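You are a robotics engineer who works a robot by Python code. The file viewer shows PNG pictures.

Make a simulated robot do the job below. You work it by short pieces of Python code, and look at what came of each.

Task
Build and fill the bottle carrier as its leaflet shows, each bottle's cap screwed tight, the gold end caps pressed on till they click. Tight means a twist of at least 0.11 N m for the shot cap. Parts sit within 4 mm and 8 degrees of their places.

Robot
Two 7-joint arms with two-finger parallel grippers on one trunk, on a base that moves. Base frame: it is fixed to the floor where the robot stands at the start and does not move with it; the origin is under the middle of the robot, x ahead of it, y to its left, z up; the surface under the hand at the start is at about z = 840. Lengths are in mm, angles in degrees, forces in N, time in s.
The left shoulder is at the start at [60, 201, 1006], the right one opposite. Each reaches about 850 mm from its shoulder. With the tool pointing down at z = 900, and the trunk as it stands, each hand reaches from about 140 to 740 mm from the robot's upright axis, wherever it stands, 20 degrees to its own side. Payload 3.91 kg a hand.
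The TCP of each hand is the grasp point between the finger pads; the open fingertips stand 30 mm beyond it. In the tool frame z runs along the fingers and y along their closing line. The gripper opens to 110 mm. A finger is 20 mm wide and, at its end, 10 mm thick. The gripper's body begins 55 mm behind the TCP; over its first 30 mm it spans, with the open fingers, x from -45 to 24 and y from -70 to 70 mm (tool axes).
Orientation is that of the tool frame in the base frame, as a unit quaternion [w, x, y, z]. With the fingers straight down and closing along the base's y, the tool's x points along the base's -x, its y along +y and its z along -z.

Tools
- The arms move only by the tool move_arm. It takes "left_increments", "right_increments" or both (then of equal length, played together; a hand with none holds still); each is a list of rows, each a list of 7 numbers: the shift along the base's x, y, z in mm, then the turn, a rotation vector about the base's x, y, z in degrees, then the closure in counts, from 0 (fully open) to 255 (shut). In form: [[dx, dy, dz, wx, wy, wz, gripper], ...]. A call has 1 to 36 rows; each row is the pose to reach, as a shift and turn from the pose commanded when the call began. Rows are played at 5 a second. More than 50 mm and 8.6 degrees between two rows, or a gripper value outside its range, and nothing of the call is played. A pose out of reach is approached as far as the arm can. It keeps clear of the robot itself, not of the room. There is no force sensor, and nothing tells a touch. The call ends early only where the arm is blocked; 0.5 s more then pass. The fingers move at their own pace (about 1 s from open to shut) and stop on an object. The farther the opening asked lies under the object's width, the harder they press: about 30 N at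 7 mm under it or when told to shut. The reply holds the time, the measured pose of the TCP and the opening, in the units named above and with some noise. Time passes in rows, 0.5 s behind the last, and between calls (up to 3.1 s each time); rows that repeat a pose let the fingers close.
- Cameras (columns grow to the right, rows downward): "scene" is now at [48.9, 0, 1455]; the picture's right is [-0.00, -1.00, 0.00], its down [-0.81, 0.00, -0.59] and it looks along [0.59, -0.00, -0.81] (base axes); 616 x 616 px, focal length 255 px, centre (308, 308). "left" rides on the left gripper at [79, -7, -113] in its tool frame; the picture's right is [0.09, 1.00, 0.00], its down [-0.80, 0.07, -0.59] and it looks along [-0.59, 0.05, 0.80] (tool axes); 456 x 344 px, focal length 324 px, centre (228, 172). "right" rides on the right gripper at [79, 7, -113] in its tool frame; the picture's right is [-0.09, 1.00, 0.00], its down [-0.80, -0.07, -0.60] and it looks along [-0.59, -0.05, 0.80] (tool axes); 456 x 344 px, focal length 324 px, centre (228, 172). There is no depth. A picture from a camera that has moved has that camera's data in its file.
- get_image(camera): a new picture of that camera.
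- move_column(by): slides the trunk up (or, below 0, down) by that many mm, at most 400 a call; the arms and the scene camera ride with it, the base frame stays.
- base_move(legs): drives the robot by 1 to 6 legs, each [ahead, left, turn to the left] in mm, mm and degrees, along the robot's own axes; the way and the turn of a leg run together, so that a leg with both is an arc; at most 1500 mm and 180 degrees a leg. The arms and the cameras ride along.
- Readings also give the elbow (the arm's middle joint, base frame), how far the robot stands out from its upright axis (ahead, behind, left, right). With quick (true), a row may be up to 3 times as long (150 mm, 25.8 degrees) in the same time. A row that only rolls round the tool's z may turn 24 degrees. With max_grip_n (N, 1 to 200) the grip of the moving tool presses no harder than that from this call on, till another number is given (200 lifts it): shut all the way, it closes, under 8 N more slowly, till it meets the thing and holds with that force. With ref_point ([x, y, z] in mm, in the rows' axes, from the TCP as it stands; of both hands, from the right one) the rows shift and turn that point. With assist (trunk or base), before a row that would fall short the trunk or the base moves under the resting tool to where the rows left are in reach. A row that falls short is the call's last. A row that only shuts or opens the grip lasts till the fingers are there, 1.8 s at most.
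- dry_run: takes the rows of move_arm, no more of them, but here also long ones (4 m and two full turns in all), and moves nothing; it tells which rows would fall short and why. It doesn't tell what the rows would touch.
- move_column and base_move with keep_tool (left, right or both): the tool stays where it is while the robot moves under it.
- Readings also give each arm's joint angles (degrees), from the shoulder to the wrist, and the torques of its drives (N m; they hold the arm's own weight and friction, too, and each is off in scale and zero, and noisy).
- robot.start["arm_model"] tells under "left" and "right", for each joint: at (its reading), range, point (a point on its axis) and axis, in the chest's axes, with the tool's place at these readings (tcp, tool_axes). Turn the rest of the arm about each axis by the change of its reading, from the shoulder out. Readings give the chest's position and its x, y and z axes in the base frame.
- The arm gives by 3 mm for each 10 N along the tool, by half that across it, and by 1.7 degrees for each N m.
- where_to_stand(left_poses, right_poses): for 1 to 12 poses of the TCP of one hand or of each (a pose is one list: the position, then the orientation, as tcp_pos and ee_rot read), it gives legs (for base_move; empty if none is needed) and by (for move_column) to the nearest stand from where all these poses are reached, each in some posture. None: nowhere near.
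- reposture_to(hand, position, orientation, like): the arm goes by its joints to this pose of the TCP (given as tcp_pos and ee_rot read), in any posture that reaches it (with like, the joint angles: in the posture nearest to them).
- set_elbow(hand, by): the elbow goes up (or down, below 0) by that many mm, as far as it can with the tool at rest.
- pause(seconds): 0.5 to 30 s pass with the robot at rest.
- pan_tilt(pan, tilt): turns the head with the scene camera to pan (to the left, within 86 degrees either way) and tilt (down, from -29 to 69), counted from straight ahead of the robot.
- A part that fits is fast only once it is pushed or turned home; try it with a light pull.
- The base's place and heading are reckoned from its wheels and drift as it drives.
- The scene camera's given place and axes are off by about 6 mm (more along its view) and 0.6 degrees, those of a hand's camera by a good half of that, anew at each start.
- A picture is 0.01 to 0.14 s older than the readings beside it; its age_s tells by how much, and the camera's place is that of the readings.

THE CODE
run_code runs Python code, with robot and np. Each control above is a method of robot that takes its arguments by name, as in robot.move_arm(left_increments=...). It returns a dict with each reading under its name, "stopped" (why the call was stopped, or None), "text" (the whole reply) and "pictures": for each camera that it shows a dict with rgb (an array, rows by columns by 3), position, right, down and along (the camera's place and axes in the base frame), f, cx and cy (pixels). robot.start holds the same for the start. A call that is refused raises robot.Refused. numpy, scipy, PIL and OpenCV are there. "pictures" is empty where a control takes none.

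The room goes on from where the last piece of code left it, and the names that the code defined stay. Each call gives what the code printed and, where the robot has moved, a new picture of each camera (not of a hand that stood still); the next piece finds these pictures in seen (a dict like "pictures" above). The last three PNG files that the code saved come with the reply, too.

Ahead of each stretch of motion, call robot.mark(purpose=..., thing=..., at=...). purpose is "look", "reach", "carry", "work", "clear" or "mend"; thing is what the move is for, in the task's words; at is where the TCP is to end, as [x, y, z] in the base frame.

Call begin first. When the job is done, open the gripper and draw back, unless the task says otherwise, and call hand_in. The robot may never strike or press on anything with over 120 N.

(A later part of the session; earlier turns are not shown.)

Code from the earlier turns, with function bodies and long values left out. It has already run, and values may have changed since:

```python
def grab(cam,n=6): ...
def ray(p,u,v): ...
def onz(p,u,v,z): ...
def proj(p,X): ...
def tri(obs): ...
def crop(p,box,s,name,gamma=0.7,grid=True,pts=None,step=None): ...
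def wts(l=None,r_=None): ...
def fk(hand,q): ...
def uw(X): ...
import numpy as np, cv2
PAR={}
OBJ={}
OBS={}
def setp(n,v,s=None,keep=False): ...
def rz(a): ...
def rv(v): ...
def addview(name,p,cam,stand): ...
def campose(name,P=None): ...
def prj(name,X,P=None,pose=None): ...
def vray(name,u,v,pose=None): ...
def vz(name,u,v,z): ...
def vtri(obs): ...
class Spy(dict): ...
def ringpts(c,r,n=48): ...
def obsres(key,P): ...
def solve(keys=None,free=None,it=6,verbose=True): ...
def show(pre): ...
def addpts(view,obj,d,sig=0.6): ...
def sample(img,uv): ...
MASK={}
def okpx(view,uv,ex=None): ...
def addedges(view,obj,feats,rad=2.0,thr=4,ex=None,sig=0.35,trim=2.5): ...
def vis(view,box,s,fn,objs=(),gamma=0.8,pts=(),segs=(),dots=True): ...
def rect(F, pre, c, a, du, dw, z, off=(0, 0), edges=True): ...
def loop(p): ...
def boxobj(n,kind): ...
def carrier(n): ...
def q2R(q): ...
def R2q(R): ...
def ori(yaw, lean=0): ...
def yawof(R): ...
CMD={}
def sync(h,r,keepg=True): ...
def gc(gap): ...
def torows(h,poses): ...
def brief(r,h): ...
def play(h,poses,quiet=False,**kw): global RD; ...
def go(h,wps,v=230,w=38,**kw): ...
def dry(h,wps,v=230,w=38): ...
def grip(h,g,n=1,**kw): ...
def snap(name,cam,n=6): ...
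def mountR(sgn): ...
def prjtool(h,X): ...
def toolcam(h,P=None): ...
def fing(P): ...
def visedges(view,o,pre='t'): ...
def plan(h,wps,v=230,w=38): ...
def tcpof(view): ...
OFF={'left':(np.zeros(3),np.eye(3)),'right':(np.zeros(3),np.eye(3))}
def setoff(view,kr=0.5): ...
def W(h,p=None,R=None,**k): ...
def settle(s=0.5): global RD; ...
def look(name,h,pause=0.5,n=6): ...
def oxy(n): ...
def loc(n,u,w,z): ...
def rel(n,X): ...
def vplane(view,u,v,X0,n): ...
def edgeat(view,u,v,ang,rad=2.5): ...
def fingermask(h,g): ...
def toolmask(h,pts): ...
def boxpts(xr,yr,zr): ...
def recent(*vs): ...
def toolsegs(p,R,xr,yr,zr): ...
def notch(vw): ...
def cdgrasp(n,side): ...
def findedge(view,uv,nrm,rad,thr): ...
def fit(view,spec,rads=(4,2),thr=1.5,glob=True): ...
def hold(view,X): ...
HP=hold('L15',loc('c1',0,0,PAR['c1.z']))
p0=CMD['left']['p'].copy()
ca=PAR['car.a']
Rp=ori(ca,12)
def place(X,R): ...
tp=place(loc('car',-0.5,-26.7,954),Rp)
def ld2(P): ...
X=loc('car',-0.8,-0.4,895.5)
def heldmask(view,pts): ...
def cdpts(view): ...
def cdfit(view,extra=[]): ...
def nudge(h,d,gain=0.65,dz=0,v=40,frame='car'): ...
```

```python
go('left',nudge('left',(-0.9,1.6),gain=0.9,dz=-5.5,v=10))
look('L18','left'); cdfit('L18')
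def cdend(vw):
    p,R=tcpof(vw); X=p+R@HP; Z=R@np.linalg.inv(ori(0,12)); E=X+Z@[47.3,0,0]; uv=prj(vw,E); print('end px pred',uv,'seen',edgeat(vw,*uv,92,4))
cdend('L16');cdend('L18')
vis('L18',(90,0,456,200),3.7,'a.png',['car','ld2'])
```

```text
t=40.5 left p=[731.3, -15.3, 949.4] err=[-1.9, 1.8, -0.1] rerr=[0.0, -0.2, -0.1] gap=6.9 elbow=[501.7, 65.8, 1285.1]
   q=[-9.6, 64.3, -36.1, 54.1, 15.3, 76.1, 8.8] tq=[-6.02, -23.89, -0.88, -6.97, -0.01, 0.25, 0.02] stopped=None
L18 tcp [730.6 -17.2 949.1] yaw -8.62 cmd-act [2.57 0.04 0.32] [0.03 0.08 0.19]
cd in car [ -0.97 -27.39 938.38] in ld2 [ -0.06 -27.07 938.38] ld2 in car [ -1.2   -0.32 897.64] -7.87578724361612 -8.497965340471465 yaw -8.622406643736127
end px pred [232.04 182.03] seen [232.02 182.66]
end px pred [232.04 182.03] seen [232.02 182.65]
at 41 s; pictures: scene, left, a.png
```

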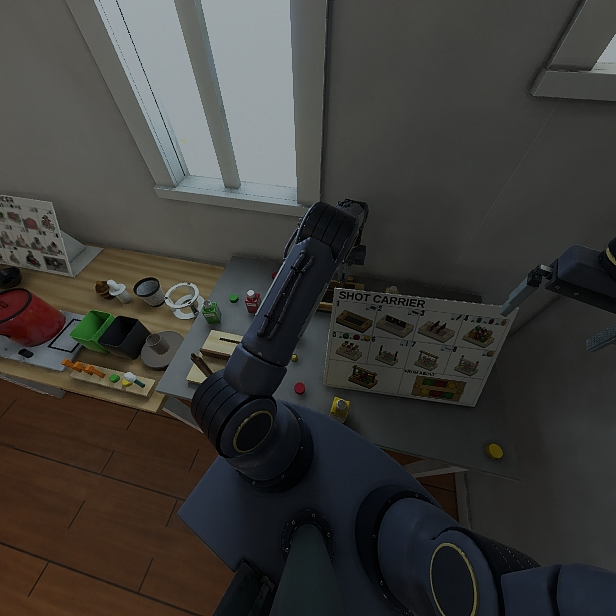

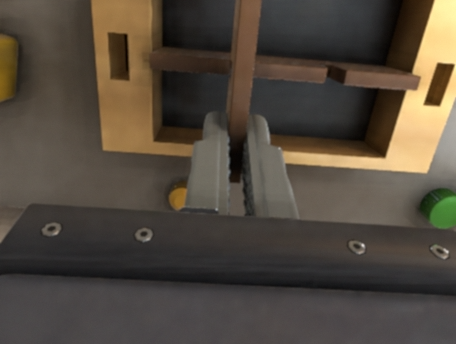

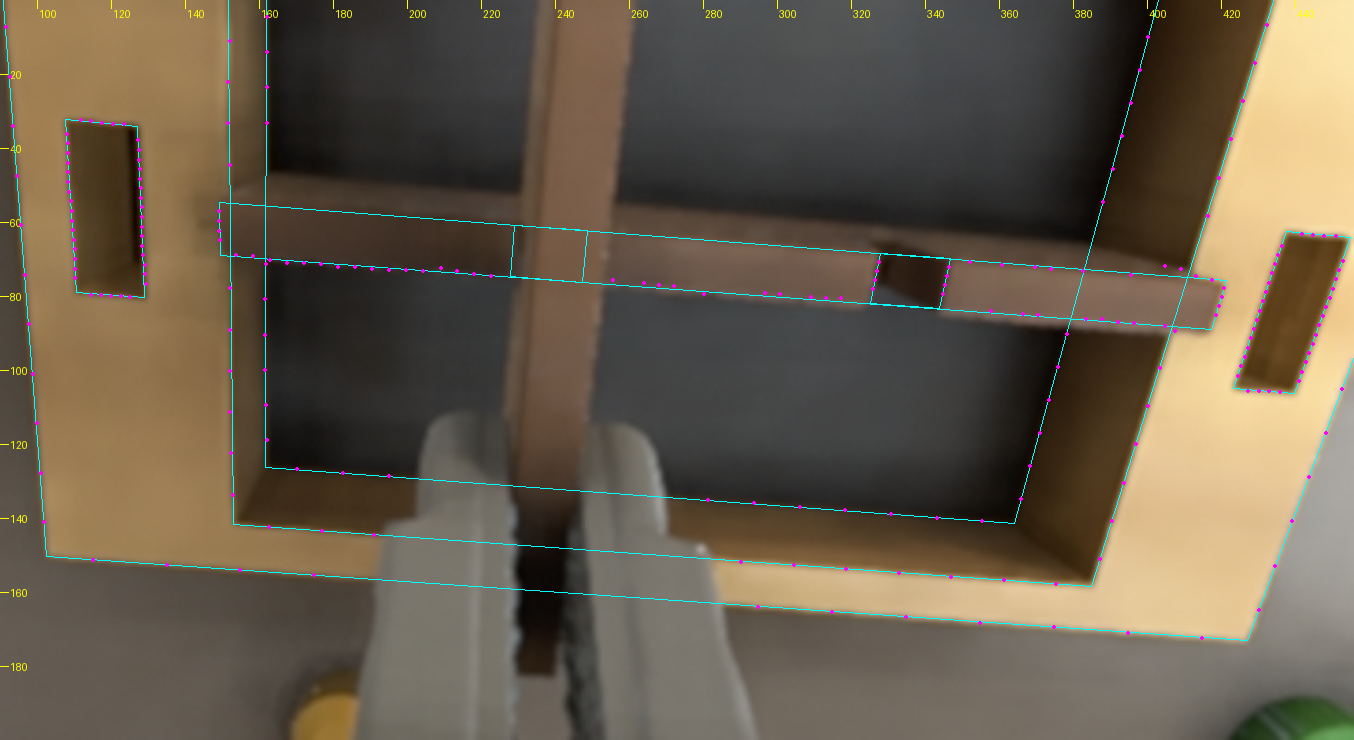

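```python
go('left',nudge('left',(0.5,0.4),gain=0.7,dz=-13.5,v=20))
look('L19','left'); cdfit('L19'); cdend('L19')
```

```text
t=42.3 left p=[732.3, -16.4, 936.5] err=[-1.3, 0.5, 0.5] rerr=[0.1, -0.2, -0.1] gap=6.9 elbow=[504.4, 63.5, 1277.0]
   q=[-8.9, 65.7, -35.8, 53.5, 15.4, 75.2, 8.7] tq=[-6.17, -24.29, -0.5, -7.37, 0.2, 0.15, 0.01] stopped=None
L19 tcp [731.5 -17.4 936.2] yaw -8.68 cmd-act [ 2.06  0.53 -0.24] [0.05 0.25 0.25]
cd in car [  0.2  -27.41 925.34] in ld2 [  0.92 -26.98 925.34] ld2 in car [ -0.9   -0.44 897.2 ] -8.114533535706034 -8.499822475737094 yaw -8.677339513641286
end px pred [232.06 181.92] seen [232.03 182.69]
at 43 s; pictures: scene, left
```

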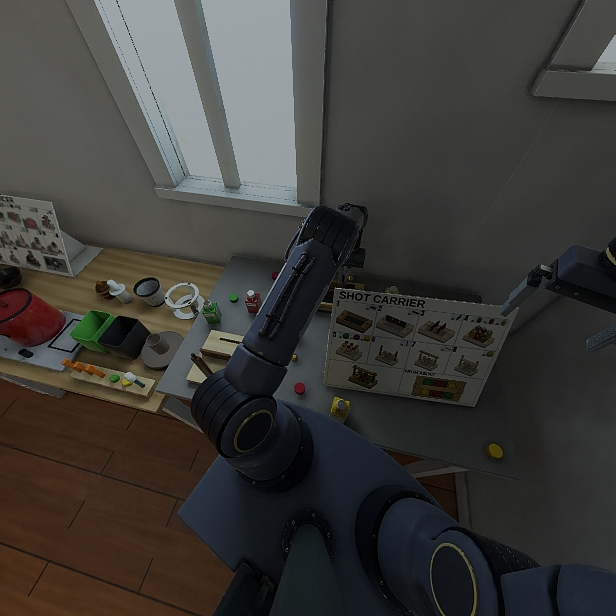

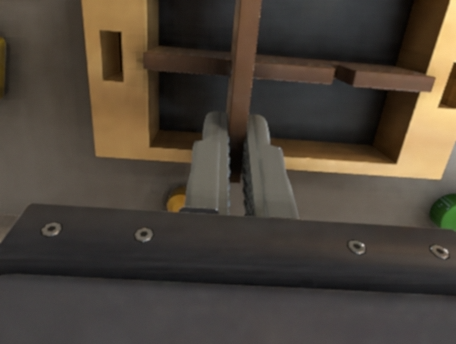

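```python
go('left',nudge('left',(-0.7,0.5),gain=0.7,dz=-15,v=25))
look('L20','left'); cdfit('L20'); cdend('L20')
p,R=tcpof('L20'); ztop=(p+R@HP)[2]
if ztop<911.8 and abs(edgeat('L20',232,182,92,4)[1]-182.66)<0.6:
    robot.mark(purpose="work",thing="cross divider",at=(p-[0,0,ztop-896]).tolist())
    go('left',nudge('left',(0,0),dz=893.5-ztop,v=25))
    look('L21','left'); cdfit('L21'); cdend('L21')
```

```text
t=44.0 left p=[730.6, -15.9, 922.5] err=[-2.6, 0.6, 1.5] rerr=[0.0, -0.0, -0.1] gap=6.9 elbow=[508.0, 59.5, 1272.4]
   q=[-8.4, 66.7, -35.4, 54.2, 15.7, 73.3, 8.5] tq=[-5.96, -25.0, -0.8, -6.7, 0.0, 0.24, -0.04] stopped=None
L20 tcp [730.3 -16.6 921.8] yaw -8.55 cmd-act [ 2.9   0.12 -0.8 ] [0.1  0.28 0.13]
cd in car [ -1.09 -27.01 910.88] in ld2 [ -0.39 -26.48 910.88] ld2 in car [ -0.84  -0.53 897.22] -8.186234715414928 -8.490061971502309 yaw -8.554661702673116
end px pred [232.07 181.9 ] seen [232.04 182.67]
t=45.7 left p=[731.5, -16.1, 907.5] err=[-1.7, 0.4, 3.9] rerr=[0.2, 0.2, -0.1] gap=6.9 elbow=[514.7, 58.7, 1261.8]
   q=[-7.4, 68.6, -34.9, 53.0, 15.8, 72.8, 8.5] tq=[-5.99, -20.34, -0.19, -5.25, 0.13, 0.05, 0.04] stopped=None
L21 tcp [730.7 -17.  907.4] yaw -8.47 cmd-act [ 2.48  0.51 -3.79] [0.07 0.26 0.04]
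cd in car [ -0.58 -27.4  896.5 ] in ld2 [ -0.2  -26.64 896.5 ] ld2 in car [ -0.53  -0.76 897.88] -8.192610205907929 -8.51276805813557 yaw -8.471809151211772
end px pred [232.08 181.99] seen [232.06 182.56]
at 46 s; pictures: scene, left
```

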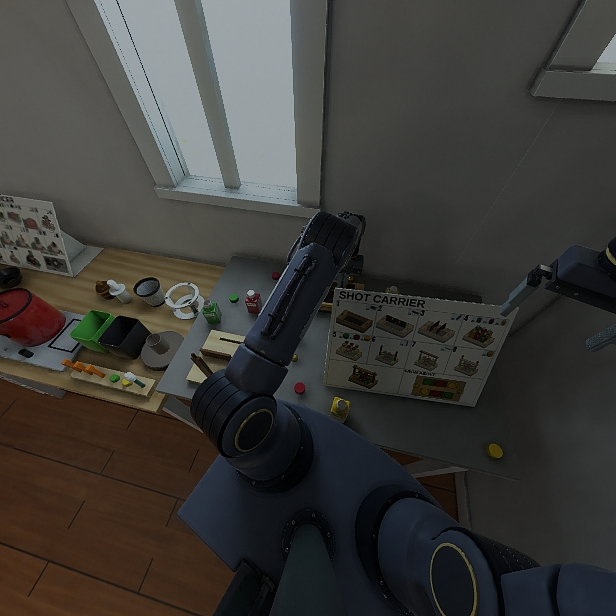

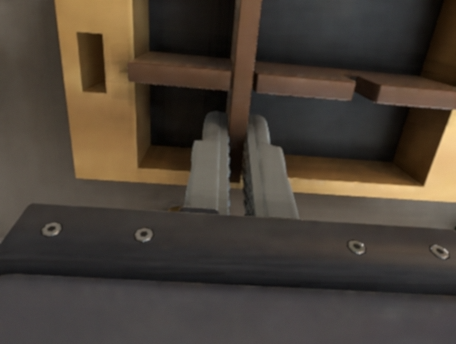

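```python
tg,Rg=cdgrasp('c2',1)
OFF['left']=(np.array([1.8,0.6,-0.3]),OFF['left'][1])
p0=CMD['left']['p'].copy()
wp=[dict(p=p0+[-3,0,70],v=150),dict(p=p0+[-35,40,110]),W('left',tg+[45,0,105],Rg),W('left',tg+[0,0,55],v=150)]
dry('left',wp+[W('left',tg),W('left',tg+[0,0,90]),W('left',[740,35,980],ori(-8.5,12)),W('left',[740,35,900])])
robot.mark(purpose="clear",thing="cross divider",at=(p0+[0,0,70]).tolist())
play('left',[(p0+[0,0,3],CMD['left']['R'],gc(32))]*2)
robot.mark(purpose="reach",thing="cross divider",at=tg.tolist())
go('left',wp)
look('L22','left'); snap('S22','scene')
vis('L22',(0,0,456,230),3,'a.png',['rack','c2','p2'])
vis('S22',(260,250,380,330),10,'b.png',gamma=0.6)
```

```text
36 rows: every row is in reach
t=47.2 left p=[732.1, -16.9, 907.7] err=[-1.1, -0.4, 1.1] rerr=[0.3, -0.1, 0.2] gap=32.3 elbow=[511.2, 59.2, 1265.9]
   q=[-7.8, 68.2, -35.0, 53.9, 15.8, 72.1, 8.8] tq=[-5.94, -24.55, -0.95, -6.93, -0.02, 0.31, -0.01] stopped=None
t=51.4 left p=[469.1, 405.2, 955.9] err=[-1.7, 0.6, 0.4] rerr=[-0.1, -0.2, 0.1] gap=32.3 elbow=[408.5, 286.0, 1415.2]
   q=[19.8, 20.1, -64.2, 118.9, 29.3, 46.2, 8.3] tq=[-2.49, -10.41, -1.31, -3.79, -0.07, 0.29, 0.03] stopped=None
at 52 s; pictures: scene, left, a.png, b.png
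```

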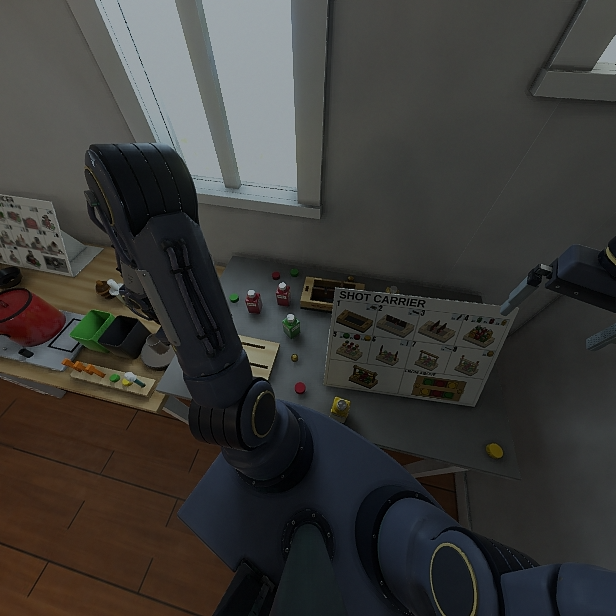

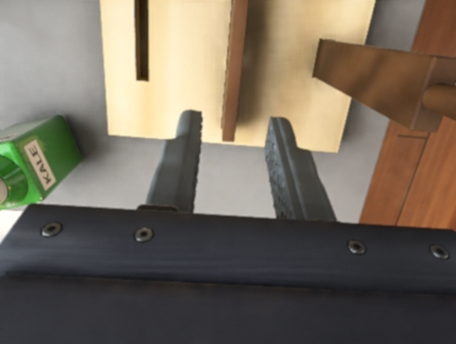

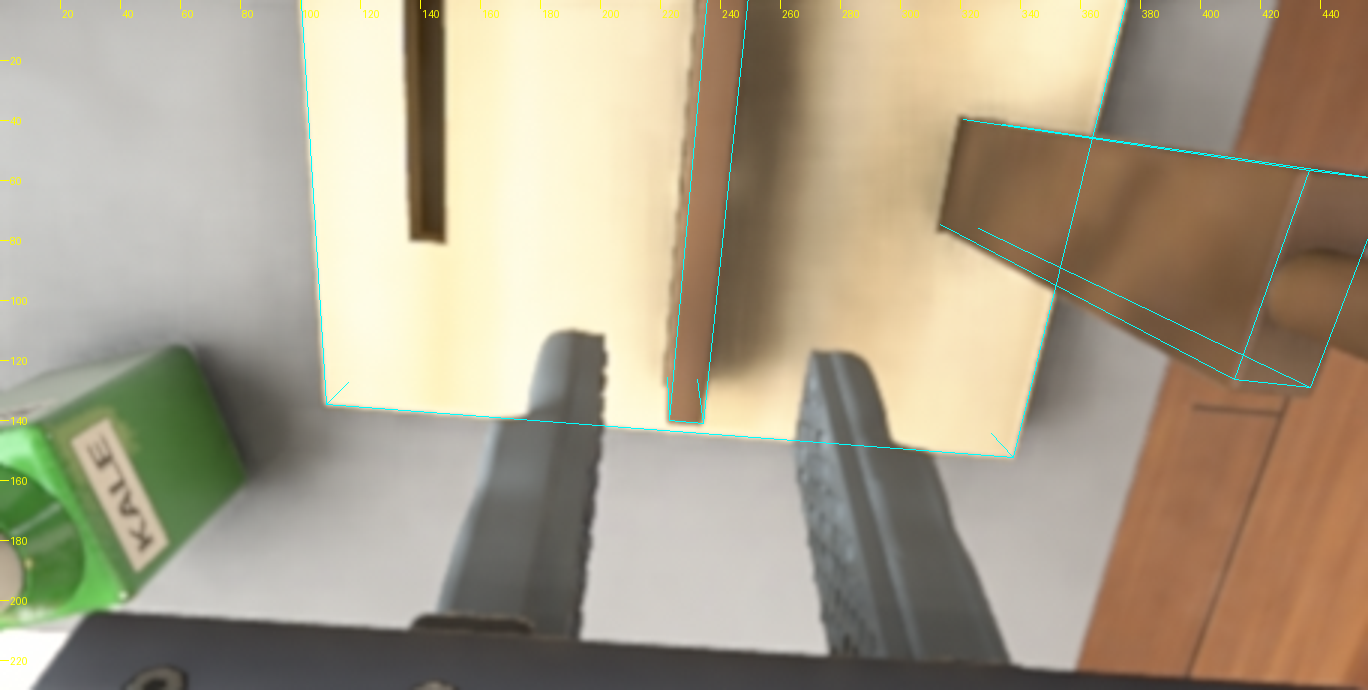

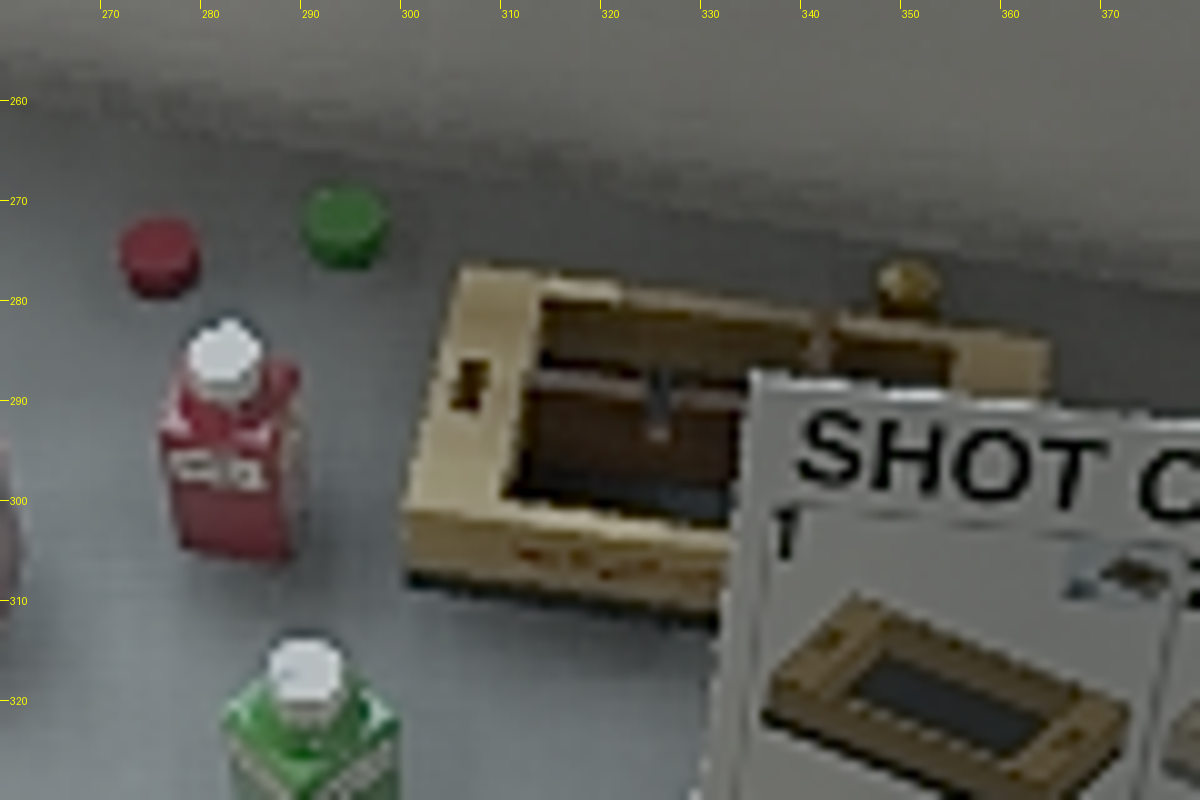

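```python
MASK['L22'].append([[456,45],[316,32],[308,82],[420,136],[456,136]])
fit('L22',dict(c2=[('tFL','tFR'),('tFL','tBL')],rack=[('tFL','tBL'),('tBR','tBL'),('tFL','tFR')]))
setoff('L22')
tg,Rg=cdgrasp('c2',1)
go('left',[W('left',tg,Rg,v=90)])
look('L23','left',pause=0); MASK['L23'].append([[456,0],[330,0],[320,120],[456,200]])
fit('L23',dict(c2=[('tFL','tFR'),('tFL','tBL')],rack=[('tFL','tBL'),('tBR','tBL')]))
p,R=tcpof('L23'); e=rel('c2',p)-rel('c2',tg); print('grasp error',e)
assert abs(e[0])<2
grip('left',255)
look('L24','left',pause=0); MASK['L24'].append([[456,0],[330,0],[320,120],[456,200]])
fit('L24',dict(rack=[('tFL','tBL'),('tBR','tBL')]))
HP=hold('L24',loc('c2',0,0,PAR['c2.z'])); cdend('L24')
p0=CMD['left']['p'].copy(); ca=PAR['car.a']; Rp=ori(ca,12)
OFF['left']=(np.array([2.5,0.0,-0.3]),OFF['left'][1])
X=loc('ld2',0.3,26.5,948); tp=place(X,Rp)
robot.mark(purpose="carry",thing="cross divider",at=(tp-[0,0,52]).tolist())
go('left',[dict(p=p0+[0,0,25],v=70),dict(p=p0+[15,5,105],v=200),W('left',[620,250,1012],ori(35,12)),W('left',tp+[0,0,45],Rp),W('left',tp,v=110)])
look('L25','left')
vis('L25',(0,0,456,230),3,'a.png',['car','ld2'])
```

```text
L22 {'c2': (15, 0.25), 'rack': (17, 0.2)}
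L22 tcp [468.8 405.2 956.1] yaw 78.68 cmd-act [ 2.07 -0.6  -0.52] [ 0.06  0.22 -0.06]
t=53.5 left p=[469.3, 404.3, 900.3] err=[-1.9, 0.7, -0.0] rerr=[-0.0, -0.2, 0.2] gap=32.3 elbow=[455.0, 303.4, 1378.0]
   q=[32.2, 29.1, -52.6, 119.2, 41.2, 39.7, -2.0] tq=[-2.67, -14.18, -1.43, -2.26, -0.04, 0.25, 0.01] stopped=None
L23 {'c2': (16, 0.32), 'rack': (12, 0.16)}
grasp error [ 0.24 -1.1  -0.16]
t=54.5 left p=[469.6, 404.2, 900.6] err=[-1.6, 0.6, 0.3] rerr=[-0.0, -0.0, 0.2] gap=7.2 elbow=[456.4, 301.4, 1377.3]
   q=[32.0, 29.1, -52.7, 119.1, 41.1, 39.8, -1.8] tq=[-2.42, -14.08, -1.51, -2.26, -0.05, 0.27, -0.01] stopped=None
L24 {'rack': (13, 0.2)}
held at [30.18  0.73 17.57]
end px pred [231.86 183.29] seen [231.85 183.67]
t=58.6 left p=[738.4, 36.6, 960.9] err=[-1.8, 0.7, 2.3] rerr=[0.0, 0.2, 0.4] gap=7.2 elbow=[507.8, 90.7, 1299.9]
   q=[-6.6, 60.0, -37.5, 57.8, 14.5, 76.1, 3.7] tq=[-6.09, -24.38, -1.1, -6.89, -0.02, 0.27, 0.0] stopped=None
at 59 s; pictures: scene, left, a.png
```

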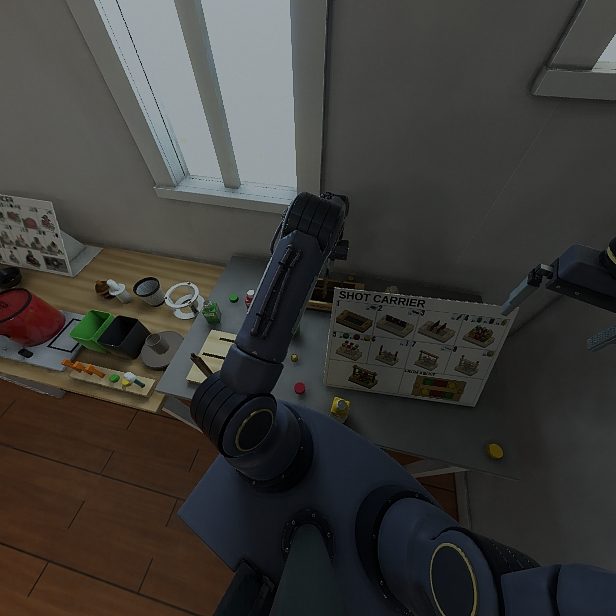

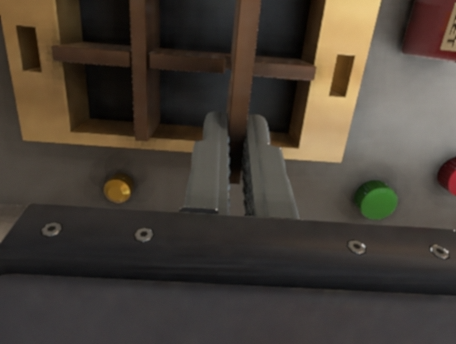

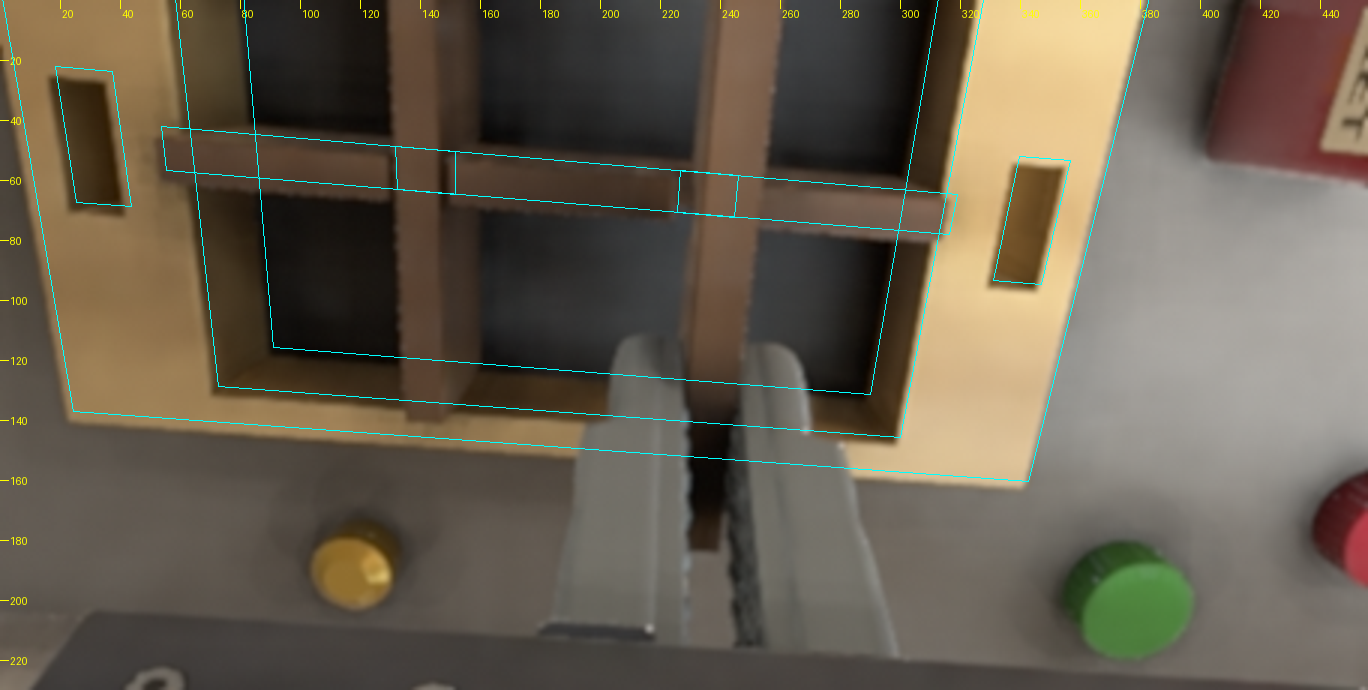

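```python
import time
def c1mask(view): return heldmask(view,[loc('car',u,-27.3+w,z) for u in(-48,48) for w in(-4.2,4.2) for z in(851,897)])
t0=time.time()
cdfit('L25',[c1mask('L25')]); cdend('L25'); print(time.time()-t0); show('c.left'); show('v.L25')
vis('L25',(0,0,380,200),3.6,'a.png',['car','ld2'])
```

```text
L25 tcp [738.1  37.  960.4] yaw -8.71 cmd-act [ 2.1  -1.05 -1.78] [-0.08 -0.22  0.2 ]
cd in car [ -0.67  27.21 949.75] in ld2 [  0.35  27.97 949.75] ld2 in car [ -0.86  -0.76 897.96] -8.203214917868229 -8.536070830704203 yaw -8.712570701330506
end px pred [231.85 183.37] seen [231.84 183.66]
2.5462517738342285
c.left.0=0.07(0.05) c.left.1=0.32(0.05) c.left.2=0.11(0.06) c.left.3=-3.74(0.21) c.left.4=-0.84(0.37) c.left.5=-1.93(0.62)
v.L25.0=0.03(0.07) v.L25.1=-0.03(0.07) v.L25.2=0.13(0.04) v.L25.3=1.15(0.36) v.L25.4=-1.50(0.31) v.L25.5=0.10(0.23)
at 59 s; pictures: a.png
```

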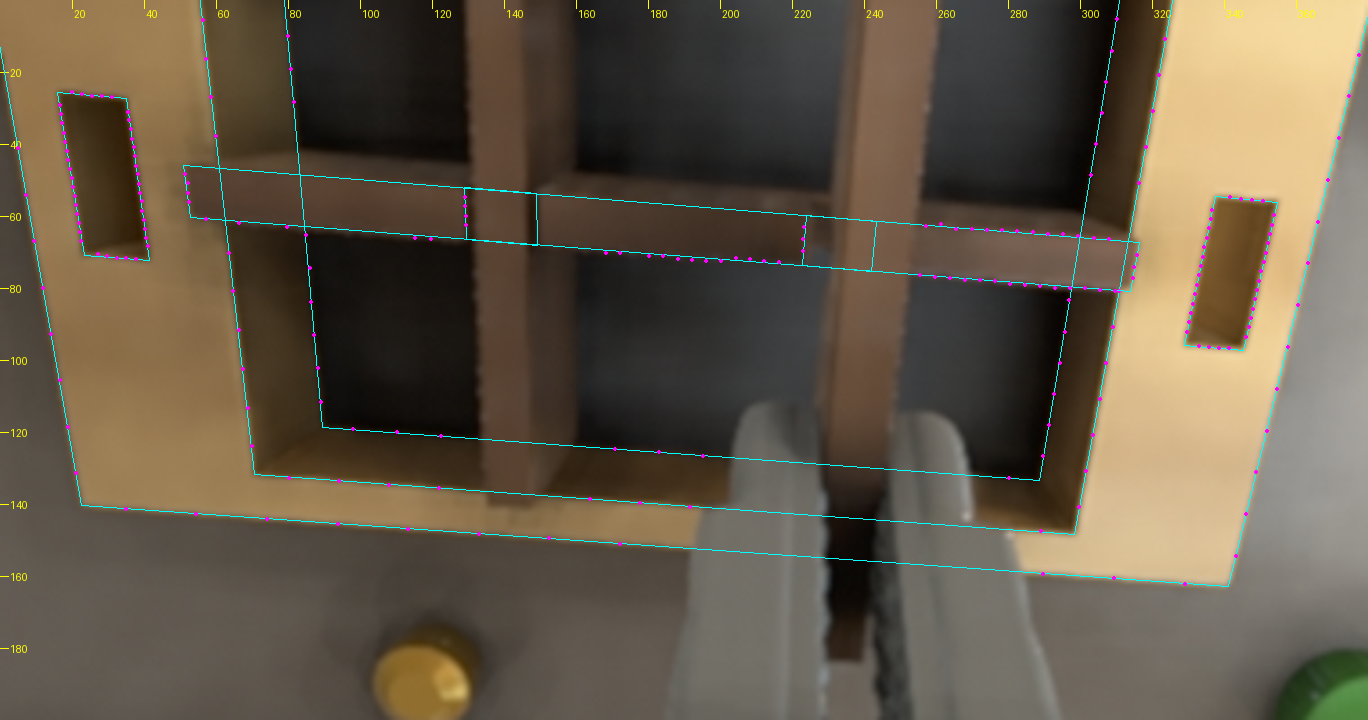

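```python
def cdstate(v):
    cdfit(v,[c1mask(v)]); p,R=tcpof(v); X=p+R@HP; slip=edgeat(v,232,183,92,4)[1]-183.66; print('slip px',round(slip,2)); return rel('car',X),rel('ld2',X),slip
go('left',nudge('left',(0.4,-0.1),gain=1,dz=-5.5,v=15))
look('L26','left'); a,b,s=cdstate('L26')
if abs(b[1]-26.5)<1.0:
    go('left',nudge('left',(-0.2-a[0],26.5-b[1]),gain=0.6,dz=931-a[2],v=20))
    look('L27','left'); a,b,s=cdstate('L27')
```

```text
t=60.3 left p=[740.2, 37.6, 954.1] err=[-0.4, 1.8, 1.0] rerr=[0.2, 0.2, -0.2] gap=7.2 elbow=[509.8, 85.8, 1294.8]
   q=[-6.1, 60.9, -37.2, 57.5, 14.5, 75.6, 3.2] tq=[-5.61, -23.4, -0.93, -7.48, -0.02, 0.36, 0.02] stopped=None
L26 tcp [739.1  36.2 952.8] yaw -8.72 cmd-act [ 1.54 -0.48  0.33] [-0.07 -0.14  0.2 ]
cd in car [  0.4   26.61 942.1 ] in ld2 [  1.39  27.32 942.1 ] ld2 in car [ -0.83  -0.72 898.04] -8.175128303051105 -8.533655822490925 yaw -8.715344868988595
slip px 0.04
t=62.1 left p=[739.4, 35.7, 941.6] err=[-0.8, 0.4, -0.4] rerr=[0.1, 0.2, -0.1] gap=7.2 elbow=[508.7, 88.5, 1289.1]
   q=[-5.8, 61.7, -36.9, 57.9, 14.7, 74.3, 3.2] tq=[-5.75, -23.73, -0.88, -6.7, -0.02, 0.27, -0.03] stopped=None
L27 tcp [738.1  35.4 941.8] yaw -8.72 cmd-act [ 2.12 -0.06  0.26] [-0.01 -0.16  0.2 ]
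cd in car [ -0.54  25.57 931.08] in ld2 [  0.44  26.29 931.08] ld2 in car [ -0.81  -0.72 898.03] -8.162050116220167 -8.533631029079531 yaw -8.720953299763394
slip px 0.05
at 63 s; pictures: scene, left
```

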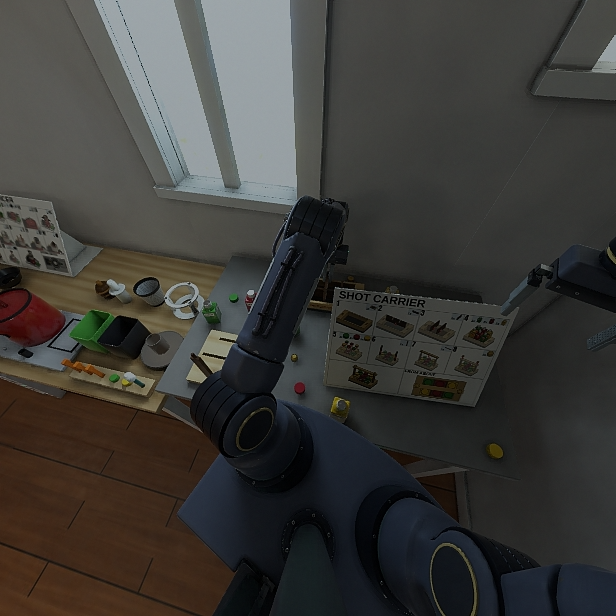

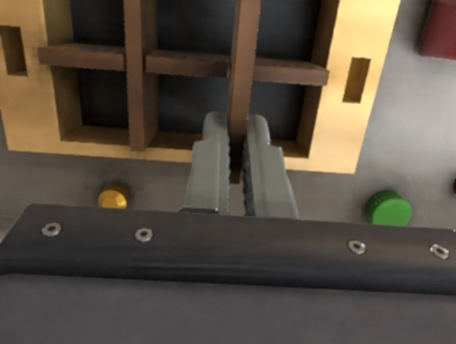

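```python
go('left',nudge('left',(0.1,0.1),gain=1,dz=-7,v=20))
look('L28','left',pause=0); a,b,s=cdstate('L28')
if a[2]<926 and abs(s)<0.5:
    robot.mark(purpose="work",thing="cross divider",at=(tcpof('L28')[0]-[0,0,a[2]-896]).tolist())
    go('left',nudge('left',(-0.4-a[0],26.5-b[1]),gain=0.5,dz=893.5-a[2],v=25))
    look('L29','left',pause=0); a,b,s=cdstate('L29')
```

```text
t=63.8 left p=[738.1, 35.5, 935.4] err=[-2.2, 0.1, 0.4] rerr=[0.2, 0.2, -0.2] gap=7.2 elbow=[513.5, 85.3, 1285.8]
   q=[-5.4, 62.5, -36.6, 57.5, 14.8, 73.8, 3.2] tq=[-5.83, -23.4, -0.93, -7.41, -0.01, 0.37, 0.01] stopped=None
L28 tcp [739.   34.5 935. ] yaw -8.7 cmd-act [1.3  0.89 0.04] [-0.15 -0.23  0.18]
cd in car [  0.53  24.83 924.35] in ld2 [  1.49  25.55 924.35] ld2 in car [ -0.79  -0.73 898.06] -8.135972184632061 -8.532209563787976 yaw -8.697813140242133
slip px 0.04
t=65.6 left p=[738.0, 36.1, 908.2] err=[-1.9, 0.2, 4.0] rerr=[-0.0, -0.0, -0.1] gap=7.2 elbow=[516.5, 86.0, 1270.4]
   q=[-4.2, 64.8, -35.8, 57.9, 15.2, 70.7, 2.9] tq=[-4.3, -16.51, -0.43, -4.5, 0.02, -0.33, 0.02] stopped=None
L29 tcp [737.4  34.9 908.4] yaw -8.72 cmd-act [ 2.56  1.03 -4.23] [-0.07  0.12  0.21]
cd in car [ -1.11  25.01 897.57] in ld2 [ -0.16  25.74 897.57] ld2 in car [ -0.78  -0.73 898.03] -8.1562520623091 -8.530974579622608 yaw -8.724720028684459
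slip px -0.05
at 66 s; pictures: scene, left
```

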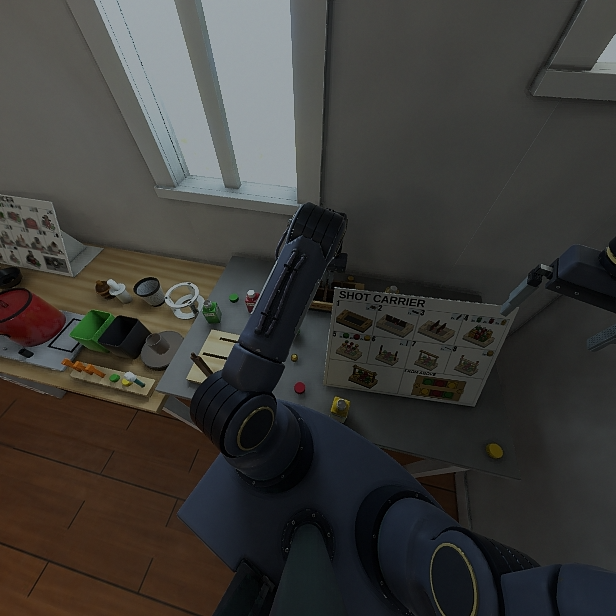

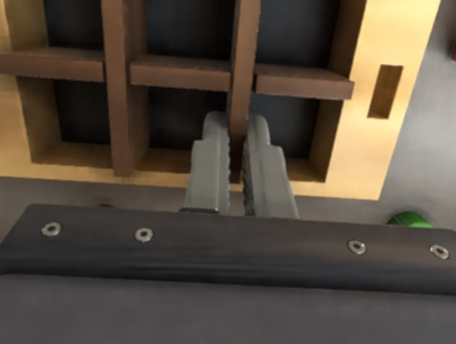

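```python
vis('L4',(190,20,400,180),6.4,'a.png',gamma=0.9)
vis('L22',(0,100,100,215),9,'b.png',gamma=0.9)
vis('L2',(100,30,310,160),6.4,'c.png',gamma=0.9)
```

```text
at 66 s; pictures: a.png, b.png, c.png
```

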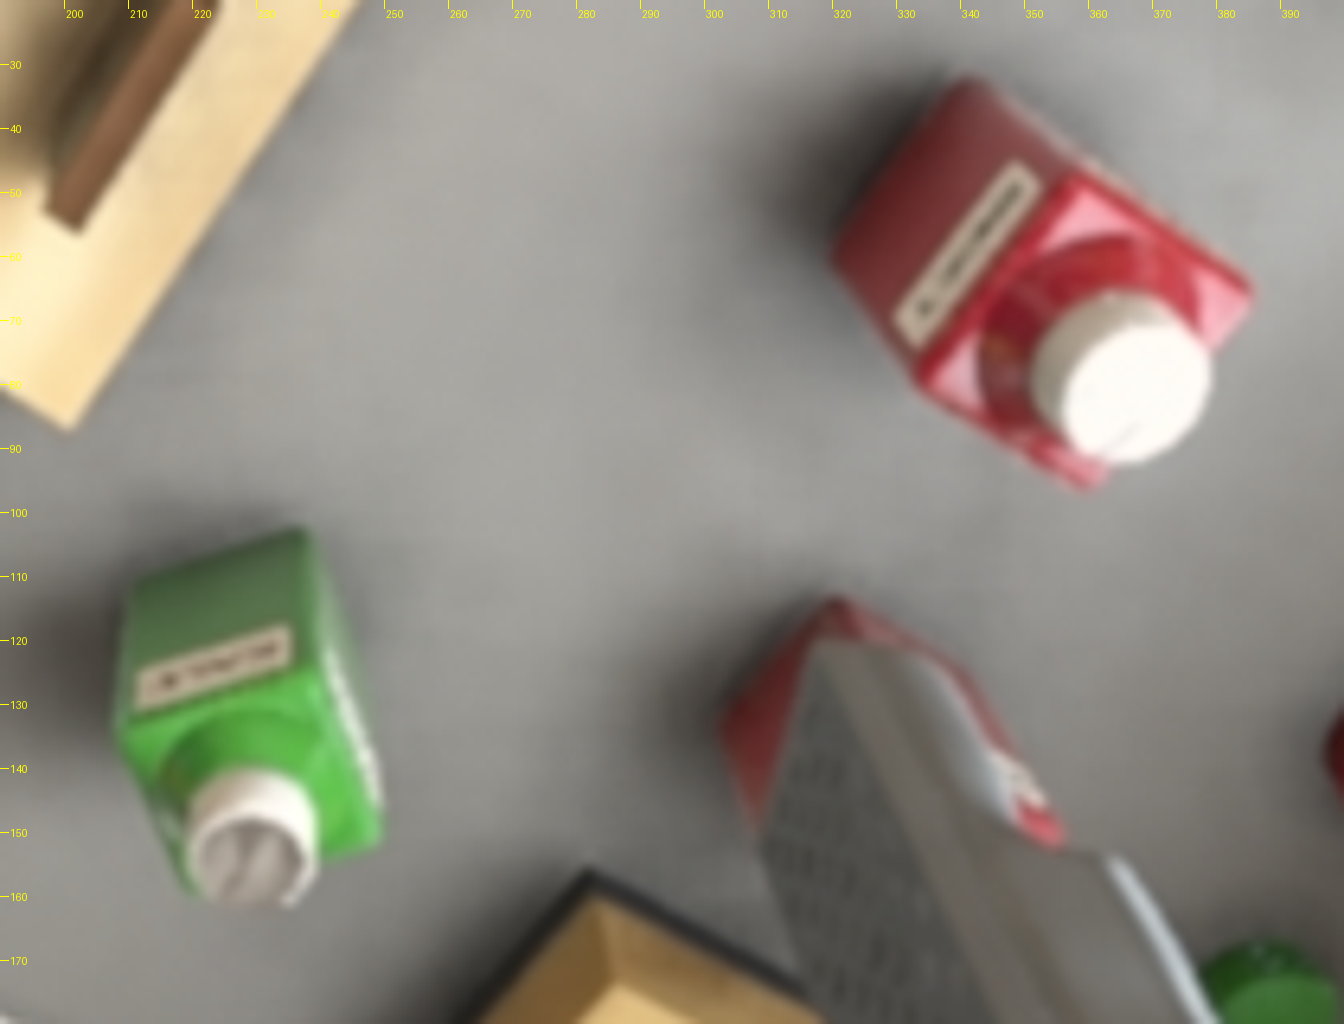

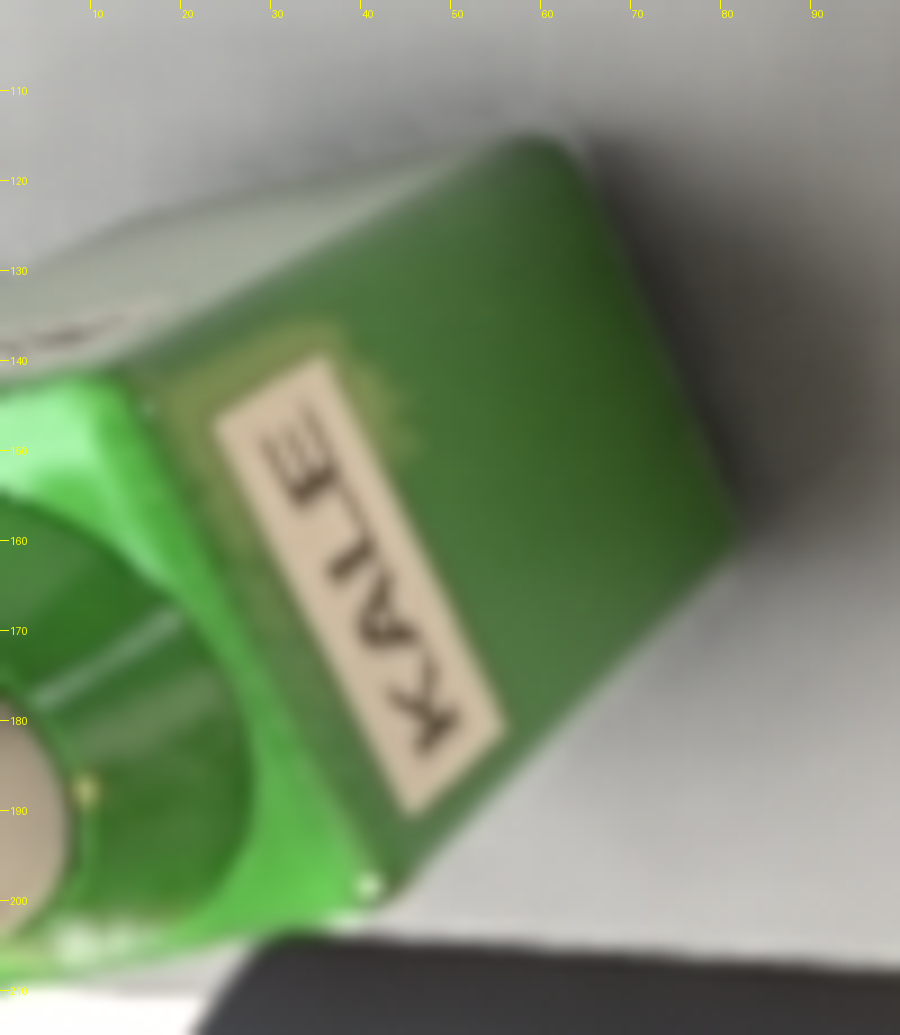

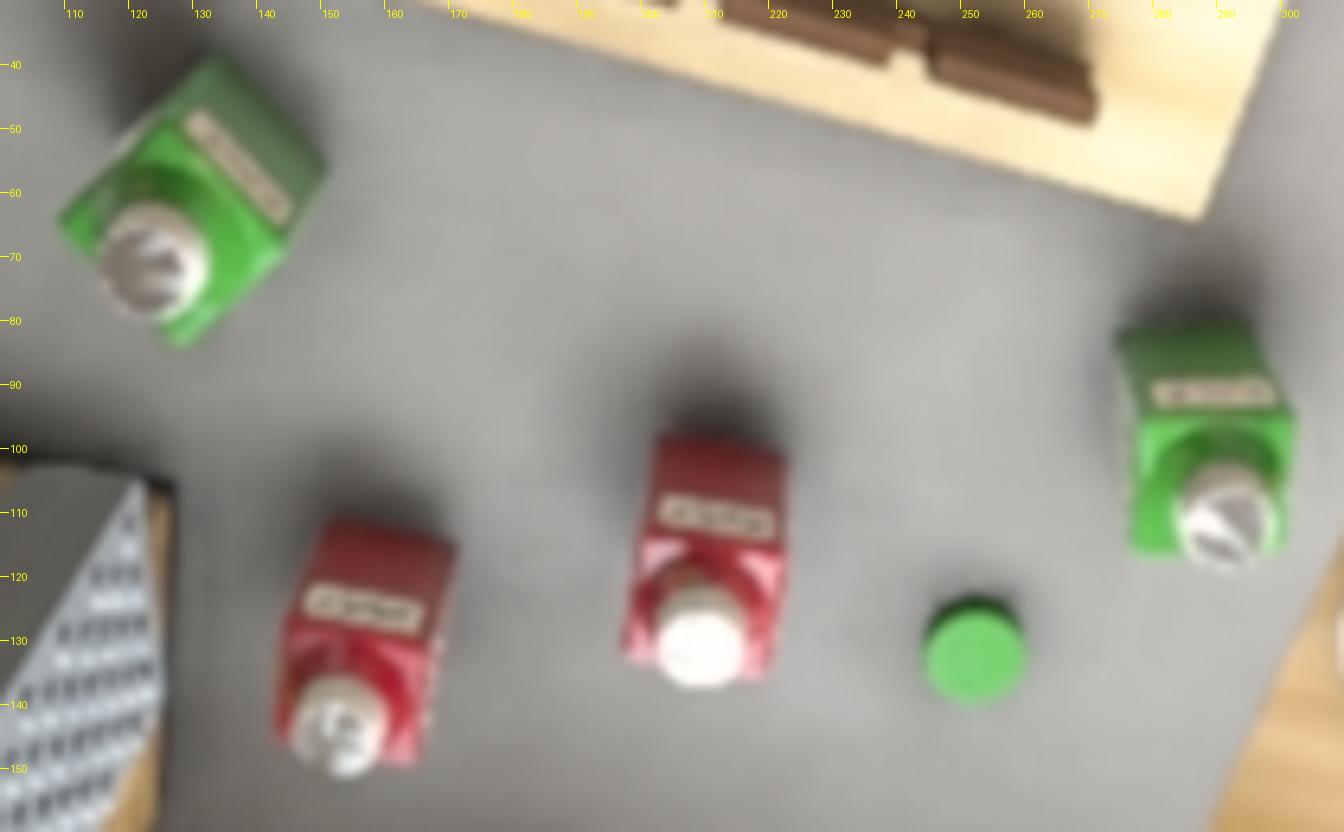

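```python
for k,v,s in [('bot.s',39,5),('bot.hb',72,10),('bot.hn',82,10),('bot.ht',96,10),('bot.r',12,3),('bot.lw',32,5),('bot.l0',55,10),('bot.l1',68,10)]: setp(k,v,s)
def bottle(n,zb=lambda P:P['tab.z']):
    def f(P):
        F={};c=(P[n+'.x'],P[n+'.y']);a=P[n+'.a'];z=zb(P);s=P['bot.s']
        rect(F,'t',c,a,s,s,z+P['bot.hb']);rect(F,'b',c,a,s,s,z)
        F['_e']+=[('t'+k,'b'+k) for k in('FL','FR','BR','BL')]
        F['pc']=np.array([c[0],c[1],z+P['bot.ht']]);F['top']=(F['pc'],P['bot.r']);F['nb']=(np.array([c[0],c[1],z+P['bot.hn']]),P['bot.r']);F['_e']+=['top','nb']
        for i in range(4):
            Z=rz(a+90*i)
            for k,(w,h) in dict(a=(1,'l0'),b=(-1,'l0'),c=(-1,'l1'),d=(1,'l1')).items(): F[f'L{i}{k}']=np.array([c[0],c[1],z])+Z@[-s/2,w*P['bot.lw']/2,P['bot.'+h]]
            F['_e']+=[(f'L{i}{p}',f'L{i}{q}') for p,q in('ab','bc','cd','da')]
        return F
    OBJ[n]=f
def autopts(view,n,lst,sig=0.9):
    F=OBJ[n](PAR); d={}
    for pre,u,v in lst:
        c=[k for k in F if k.startswith(pre) and k not in('top','nb','_e')]
        if pre=='L':
            t=campose(view)[1]; c=[k for k in c if (t-F[k])@(rz(PAR[n+'.a']+90*int(k[1]))@[-1,0,0])>0]
        k=min(c,key=lambda k:np.linalg.norm(prj(view,F[k])-[u,v])); d[k]=(u,v)
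    addpts(view,n,d,sig)
B={'G1':{'L4':[('pc',229.3,154.3),('b',210,110.7),('b',238.3,101.5),('t',207.5,134.5),('t',250,151.5)],'L2':[('pc',122.7,72.3),('b',133.7,37.5),('b',152,56),('t',108.3,64.3),('t',128.3,85),('t',144,70)]},
   'R2b':{'L4':[('pc',367.7,81.5),('b',341.3,30.7),('b',319.5,60),('t',333,80.5),('t',386.5,65.3),('t',360,97.3)],'L2':[('pc',209.5,131.3),('b',202.3,97.3),('b',223,100.7),('t',197,133),('t',220,136.3)]},
   'R1b':{'L2':[('pc',153.3,144.7),('b',151,110.7),('b',171.7,115),('t',142.3,145.5),('t',165,149.7)],'R2':[('pc',429,133)],'S14':[('pc',282.4,285)],'L1':[('pc',192.3,187.3)],'L4':[('b',320.3,112.3),('b',302,133)]},
   'G2':{'L2':[('pc',291.7,112.3),('b',274,81.5),('b',295.3,80),('t',302.5,94),('t',276.5,116.3)],'L22':[('b',61,112.5),('b',83,160),('t',43,200.5)],'L1':[('pc',321,160.3)]},
   'Y2':{'R2':[('pc',192.3,149),('b',187.3,111.7),('b',210.7,117),('t',178.7,149.7)],'R1':[('pc',240,189.5)],'L3':[('pc',131.5,163)]},
   'Y1':{'L4':[('b',20.7,121),('b',47,137.5)],'S0':[('pc',301,348.3),('b',307.7,373.3),('b',292.5,370)],'S2':[('pc',330.7,403.5)],'S3':[]}}
init=dict(G1=(585,175,40),R2b=(665,300,-5),R1b=(705,200,-10),G2=(630,425,12),Y2=(698,-172,-20),Y1=(320,20,-15))
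for n,o in B.items():
    v=[v for v in o if o[v] and o[v][0][0]=='pc'][0]; X=vz(v,*o[v][0][1:],935.)
    setp(n+'.x',X[0],20);setp(n+'.y',X[1],20);setp(n+'.a',init[n][2],30);bottle(n)
    bb=[(v,[x for x in o[v] if x[0]=='b']) for v in o]; v,bb=[x for x in bb if len(x[1])>=2][0]
    A,Bq=[vz(v,*x[1:],840.) for x in bb[:2]]; a=(np.degrees(np.arctan2(*(Bq-A)[1::-1]))+45)%90-45; setp(n+'.a',a,30)
    for v in o:
        if o[v]: autopts(v,n,o[v])
autopts('L22','G2',B['G2']['L22']+[('L',23.5,147.3),('L',36,139.3),('L',56.5,181),('L',45.7,191)],0.7)
solve([k for k in OBS if k[1] in B],free=lambda n:n.split('.')[0] in list(B)+['bot','tab'],it=10)
for n in list(B)+['bot','tab']: show(n+'.')
vis('L4',(0,20,400,200),3.4,'a.png',list(B),gamma=0.9)
vis('L2',(100,30,310,160),6.4,'b.png',list(B),gamma=0.9)
vis('L14',(340,120,456,230),8,'c.png',['G1'],gamma=0.9)
```

```text
L4/G1/p:0.39 L2/G1/p:0.41 L4/R2b/p:0.53 L2/R2b/p:0.20 L2/R1b/p:0.39 R2/R1b/p:0.17 S14/R1b/p:0.31 L1/R1b/p:0.22 L4/R1b/p:0.37 L2/G2/p:0.38 L22/G2/p:0.75 L1/G2/p:0.02 R2/Y2/p:0.47 R1/Y2/p:0.27 L3/Y2/p:0.44 L4/Y1/p:0.28 S0/Y1/p:0.38 S2/Y1/p:0.74
G1.x=565.86(0.50) G1.y=151.68(0.57) G1.a=43.17(1.06)
R2b.x=658.84(0.62) R2b.y=286.79(0.38) R2b.a=-6.29(0.93)
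R1b.x=693.27(0.75) R1b.y=188.07(0.57) R1b.a=-8.66(1.44)
G2.x=613.35(0.69) G2.y=420.05(0.53) G2.a=4.49(0.82)
Y2.x=686.96(0.92) Y2.y=-182.11(0.78) Y2.a=-20.92(2.18)
Y1.x=311.81(0.90) Y1.y=8.41(0.94) Y1.a=-18.41(2.25)
bot.s=39.81(0.38) bot.hb=65.53(0.95) bot.hn=82.00(10.00) bot.ht=88.94(1.05) bot.r=12.00(3.00) bot.lw=30.50(0.54) bot.l0=46.15(1.07) bot.l1=60.77(1.01)
tab.z=836.74(1.10)
at 66 s; pictures: a.png, b.png, c.png
```

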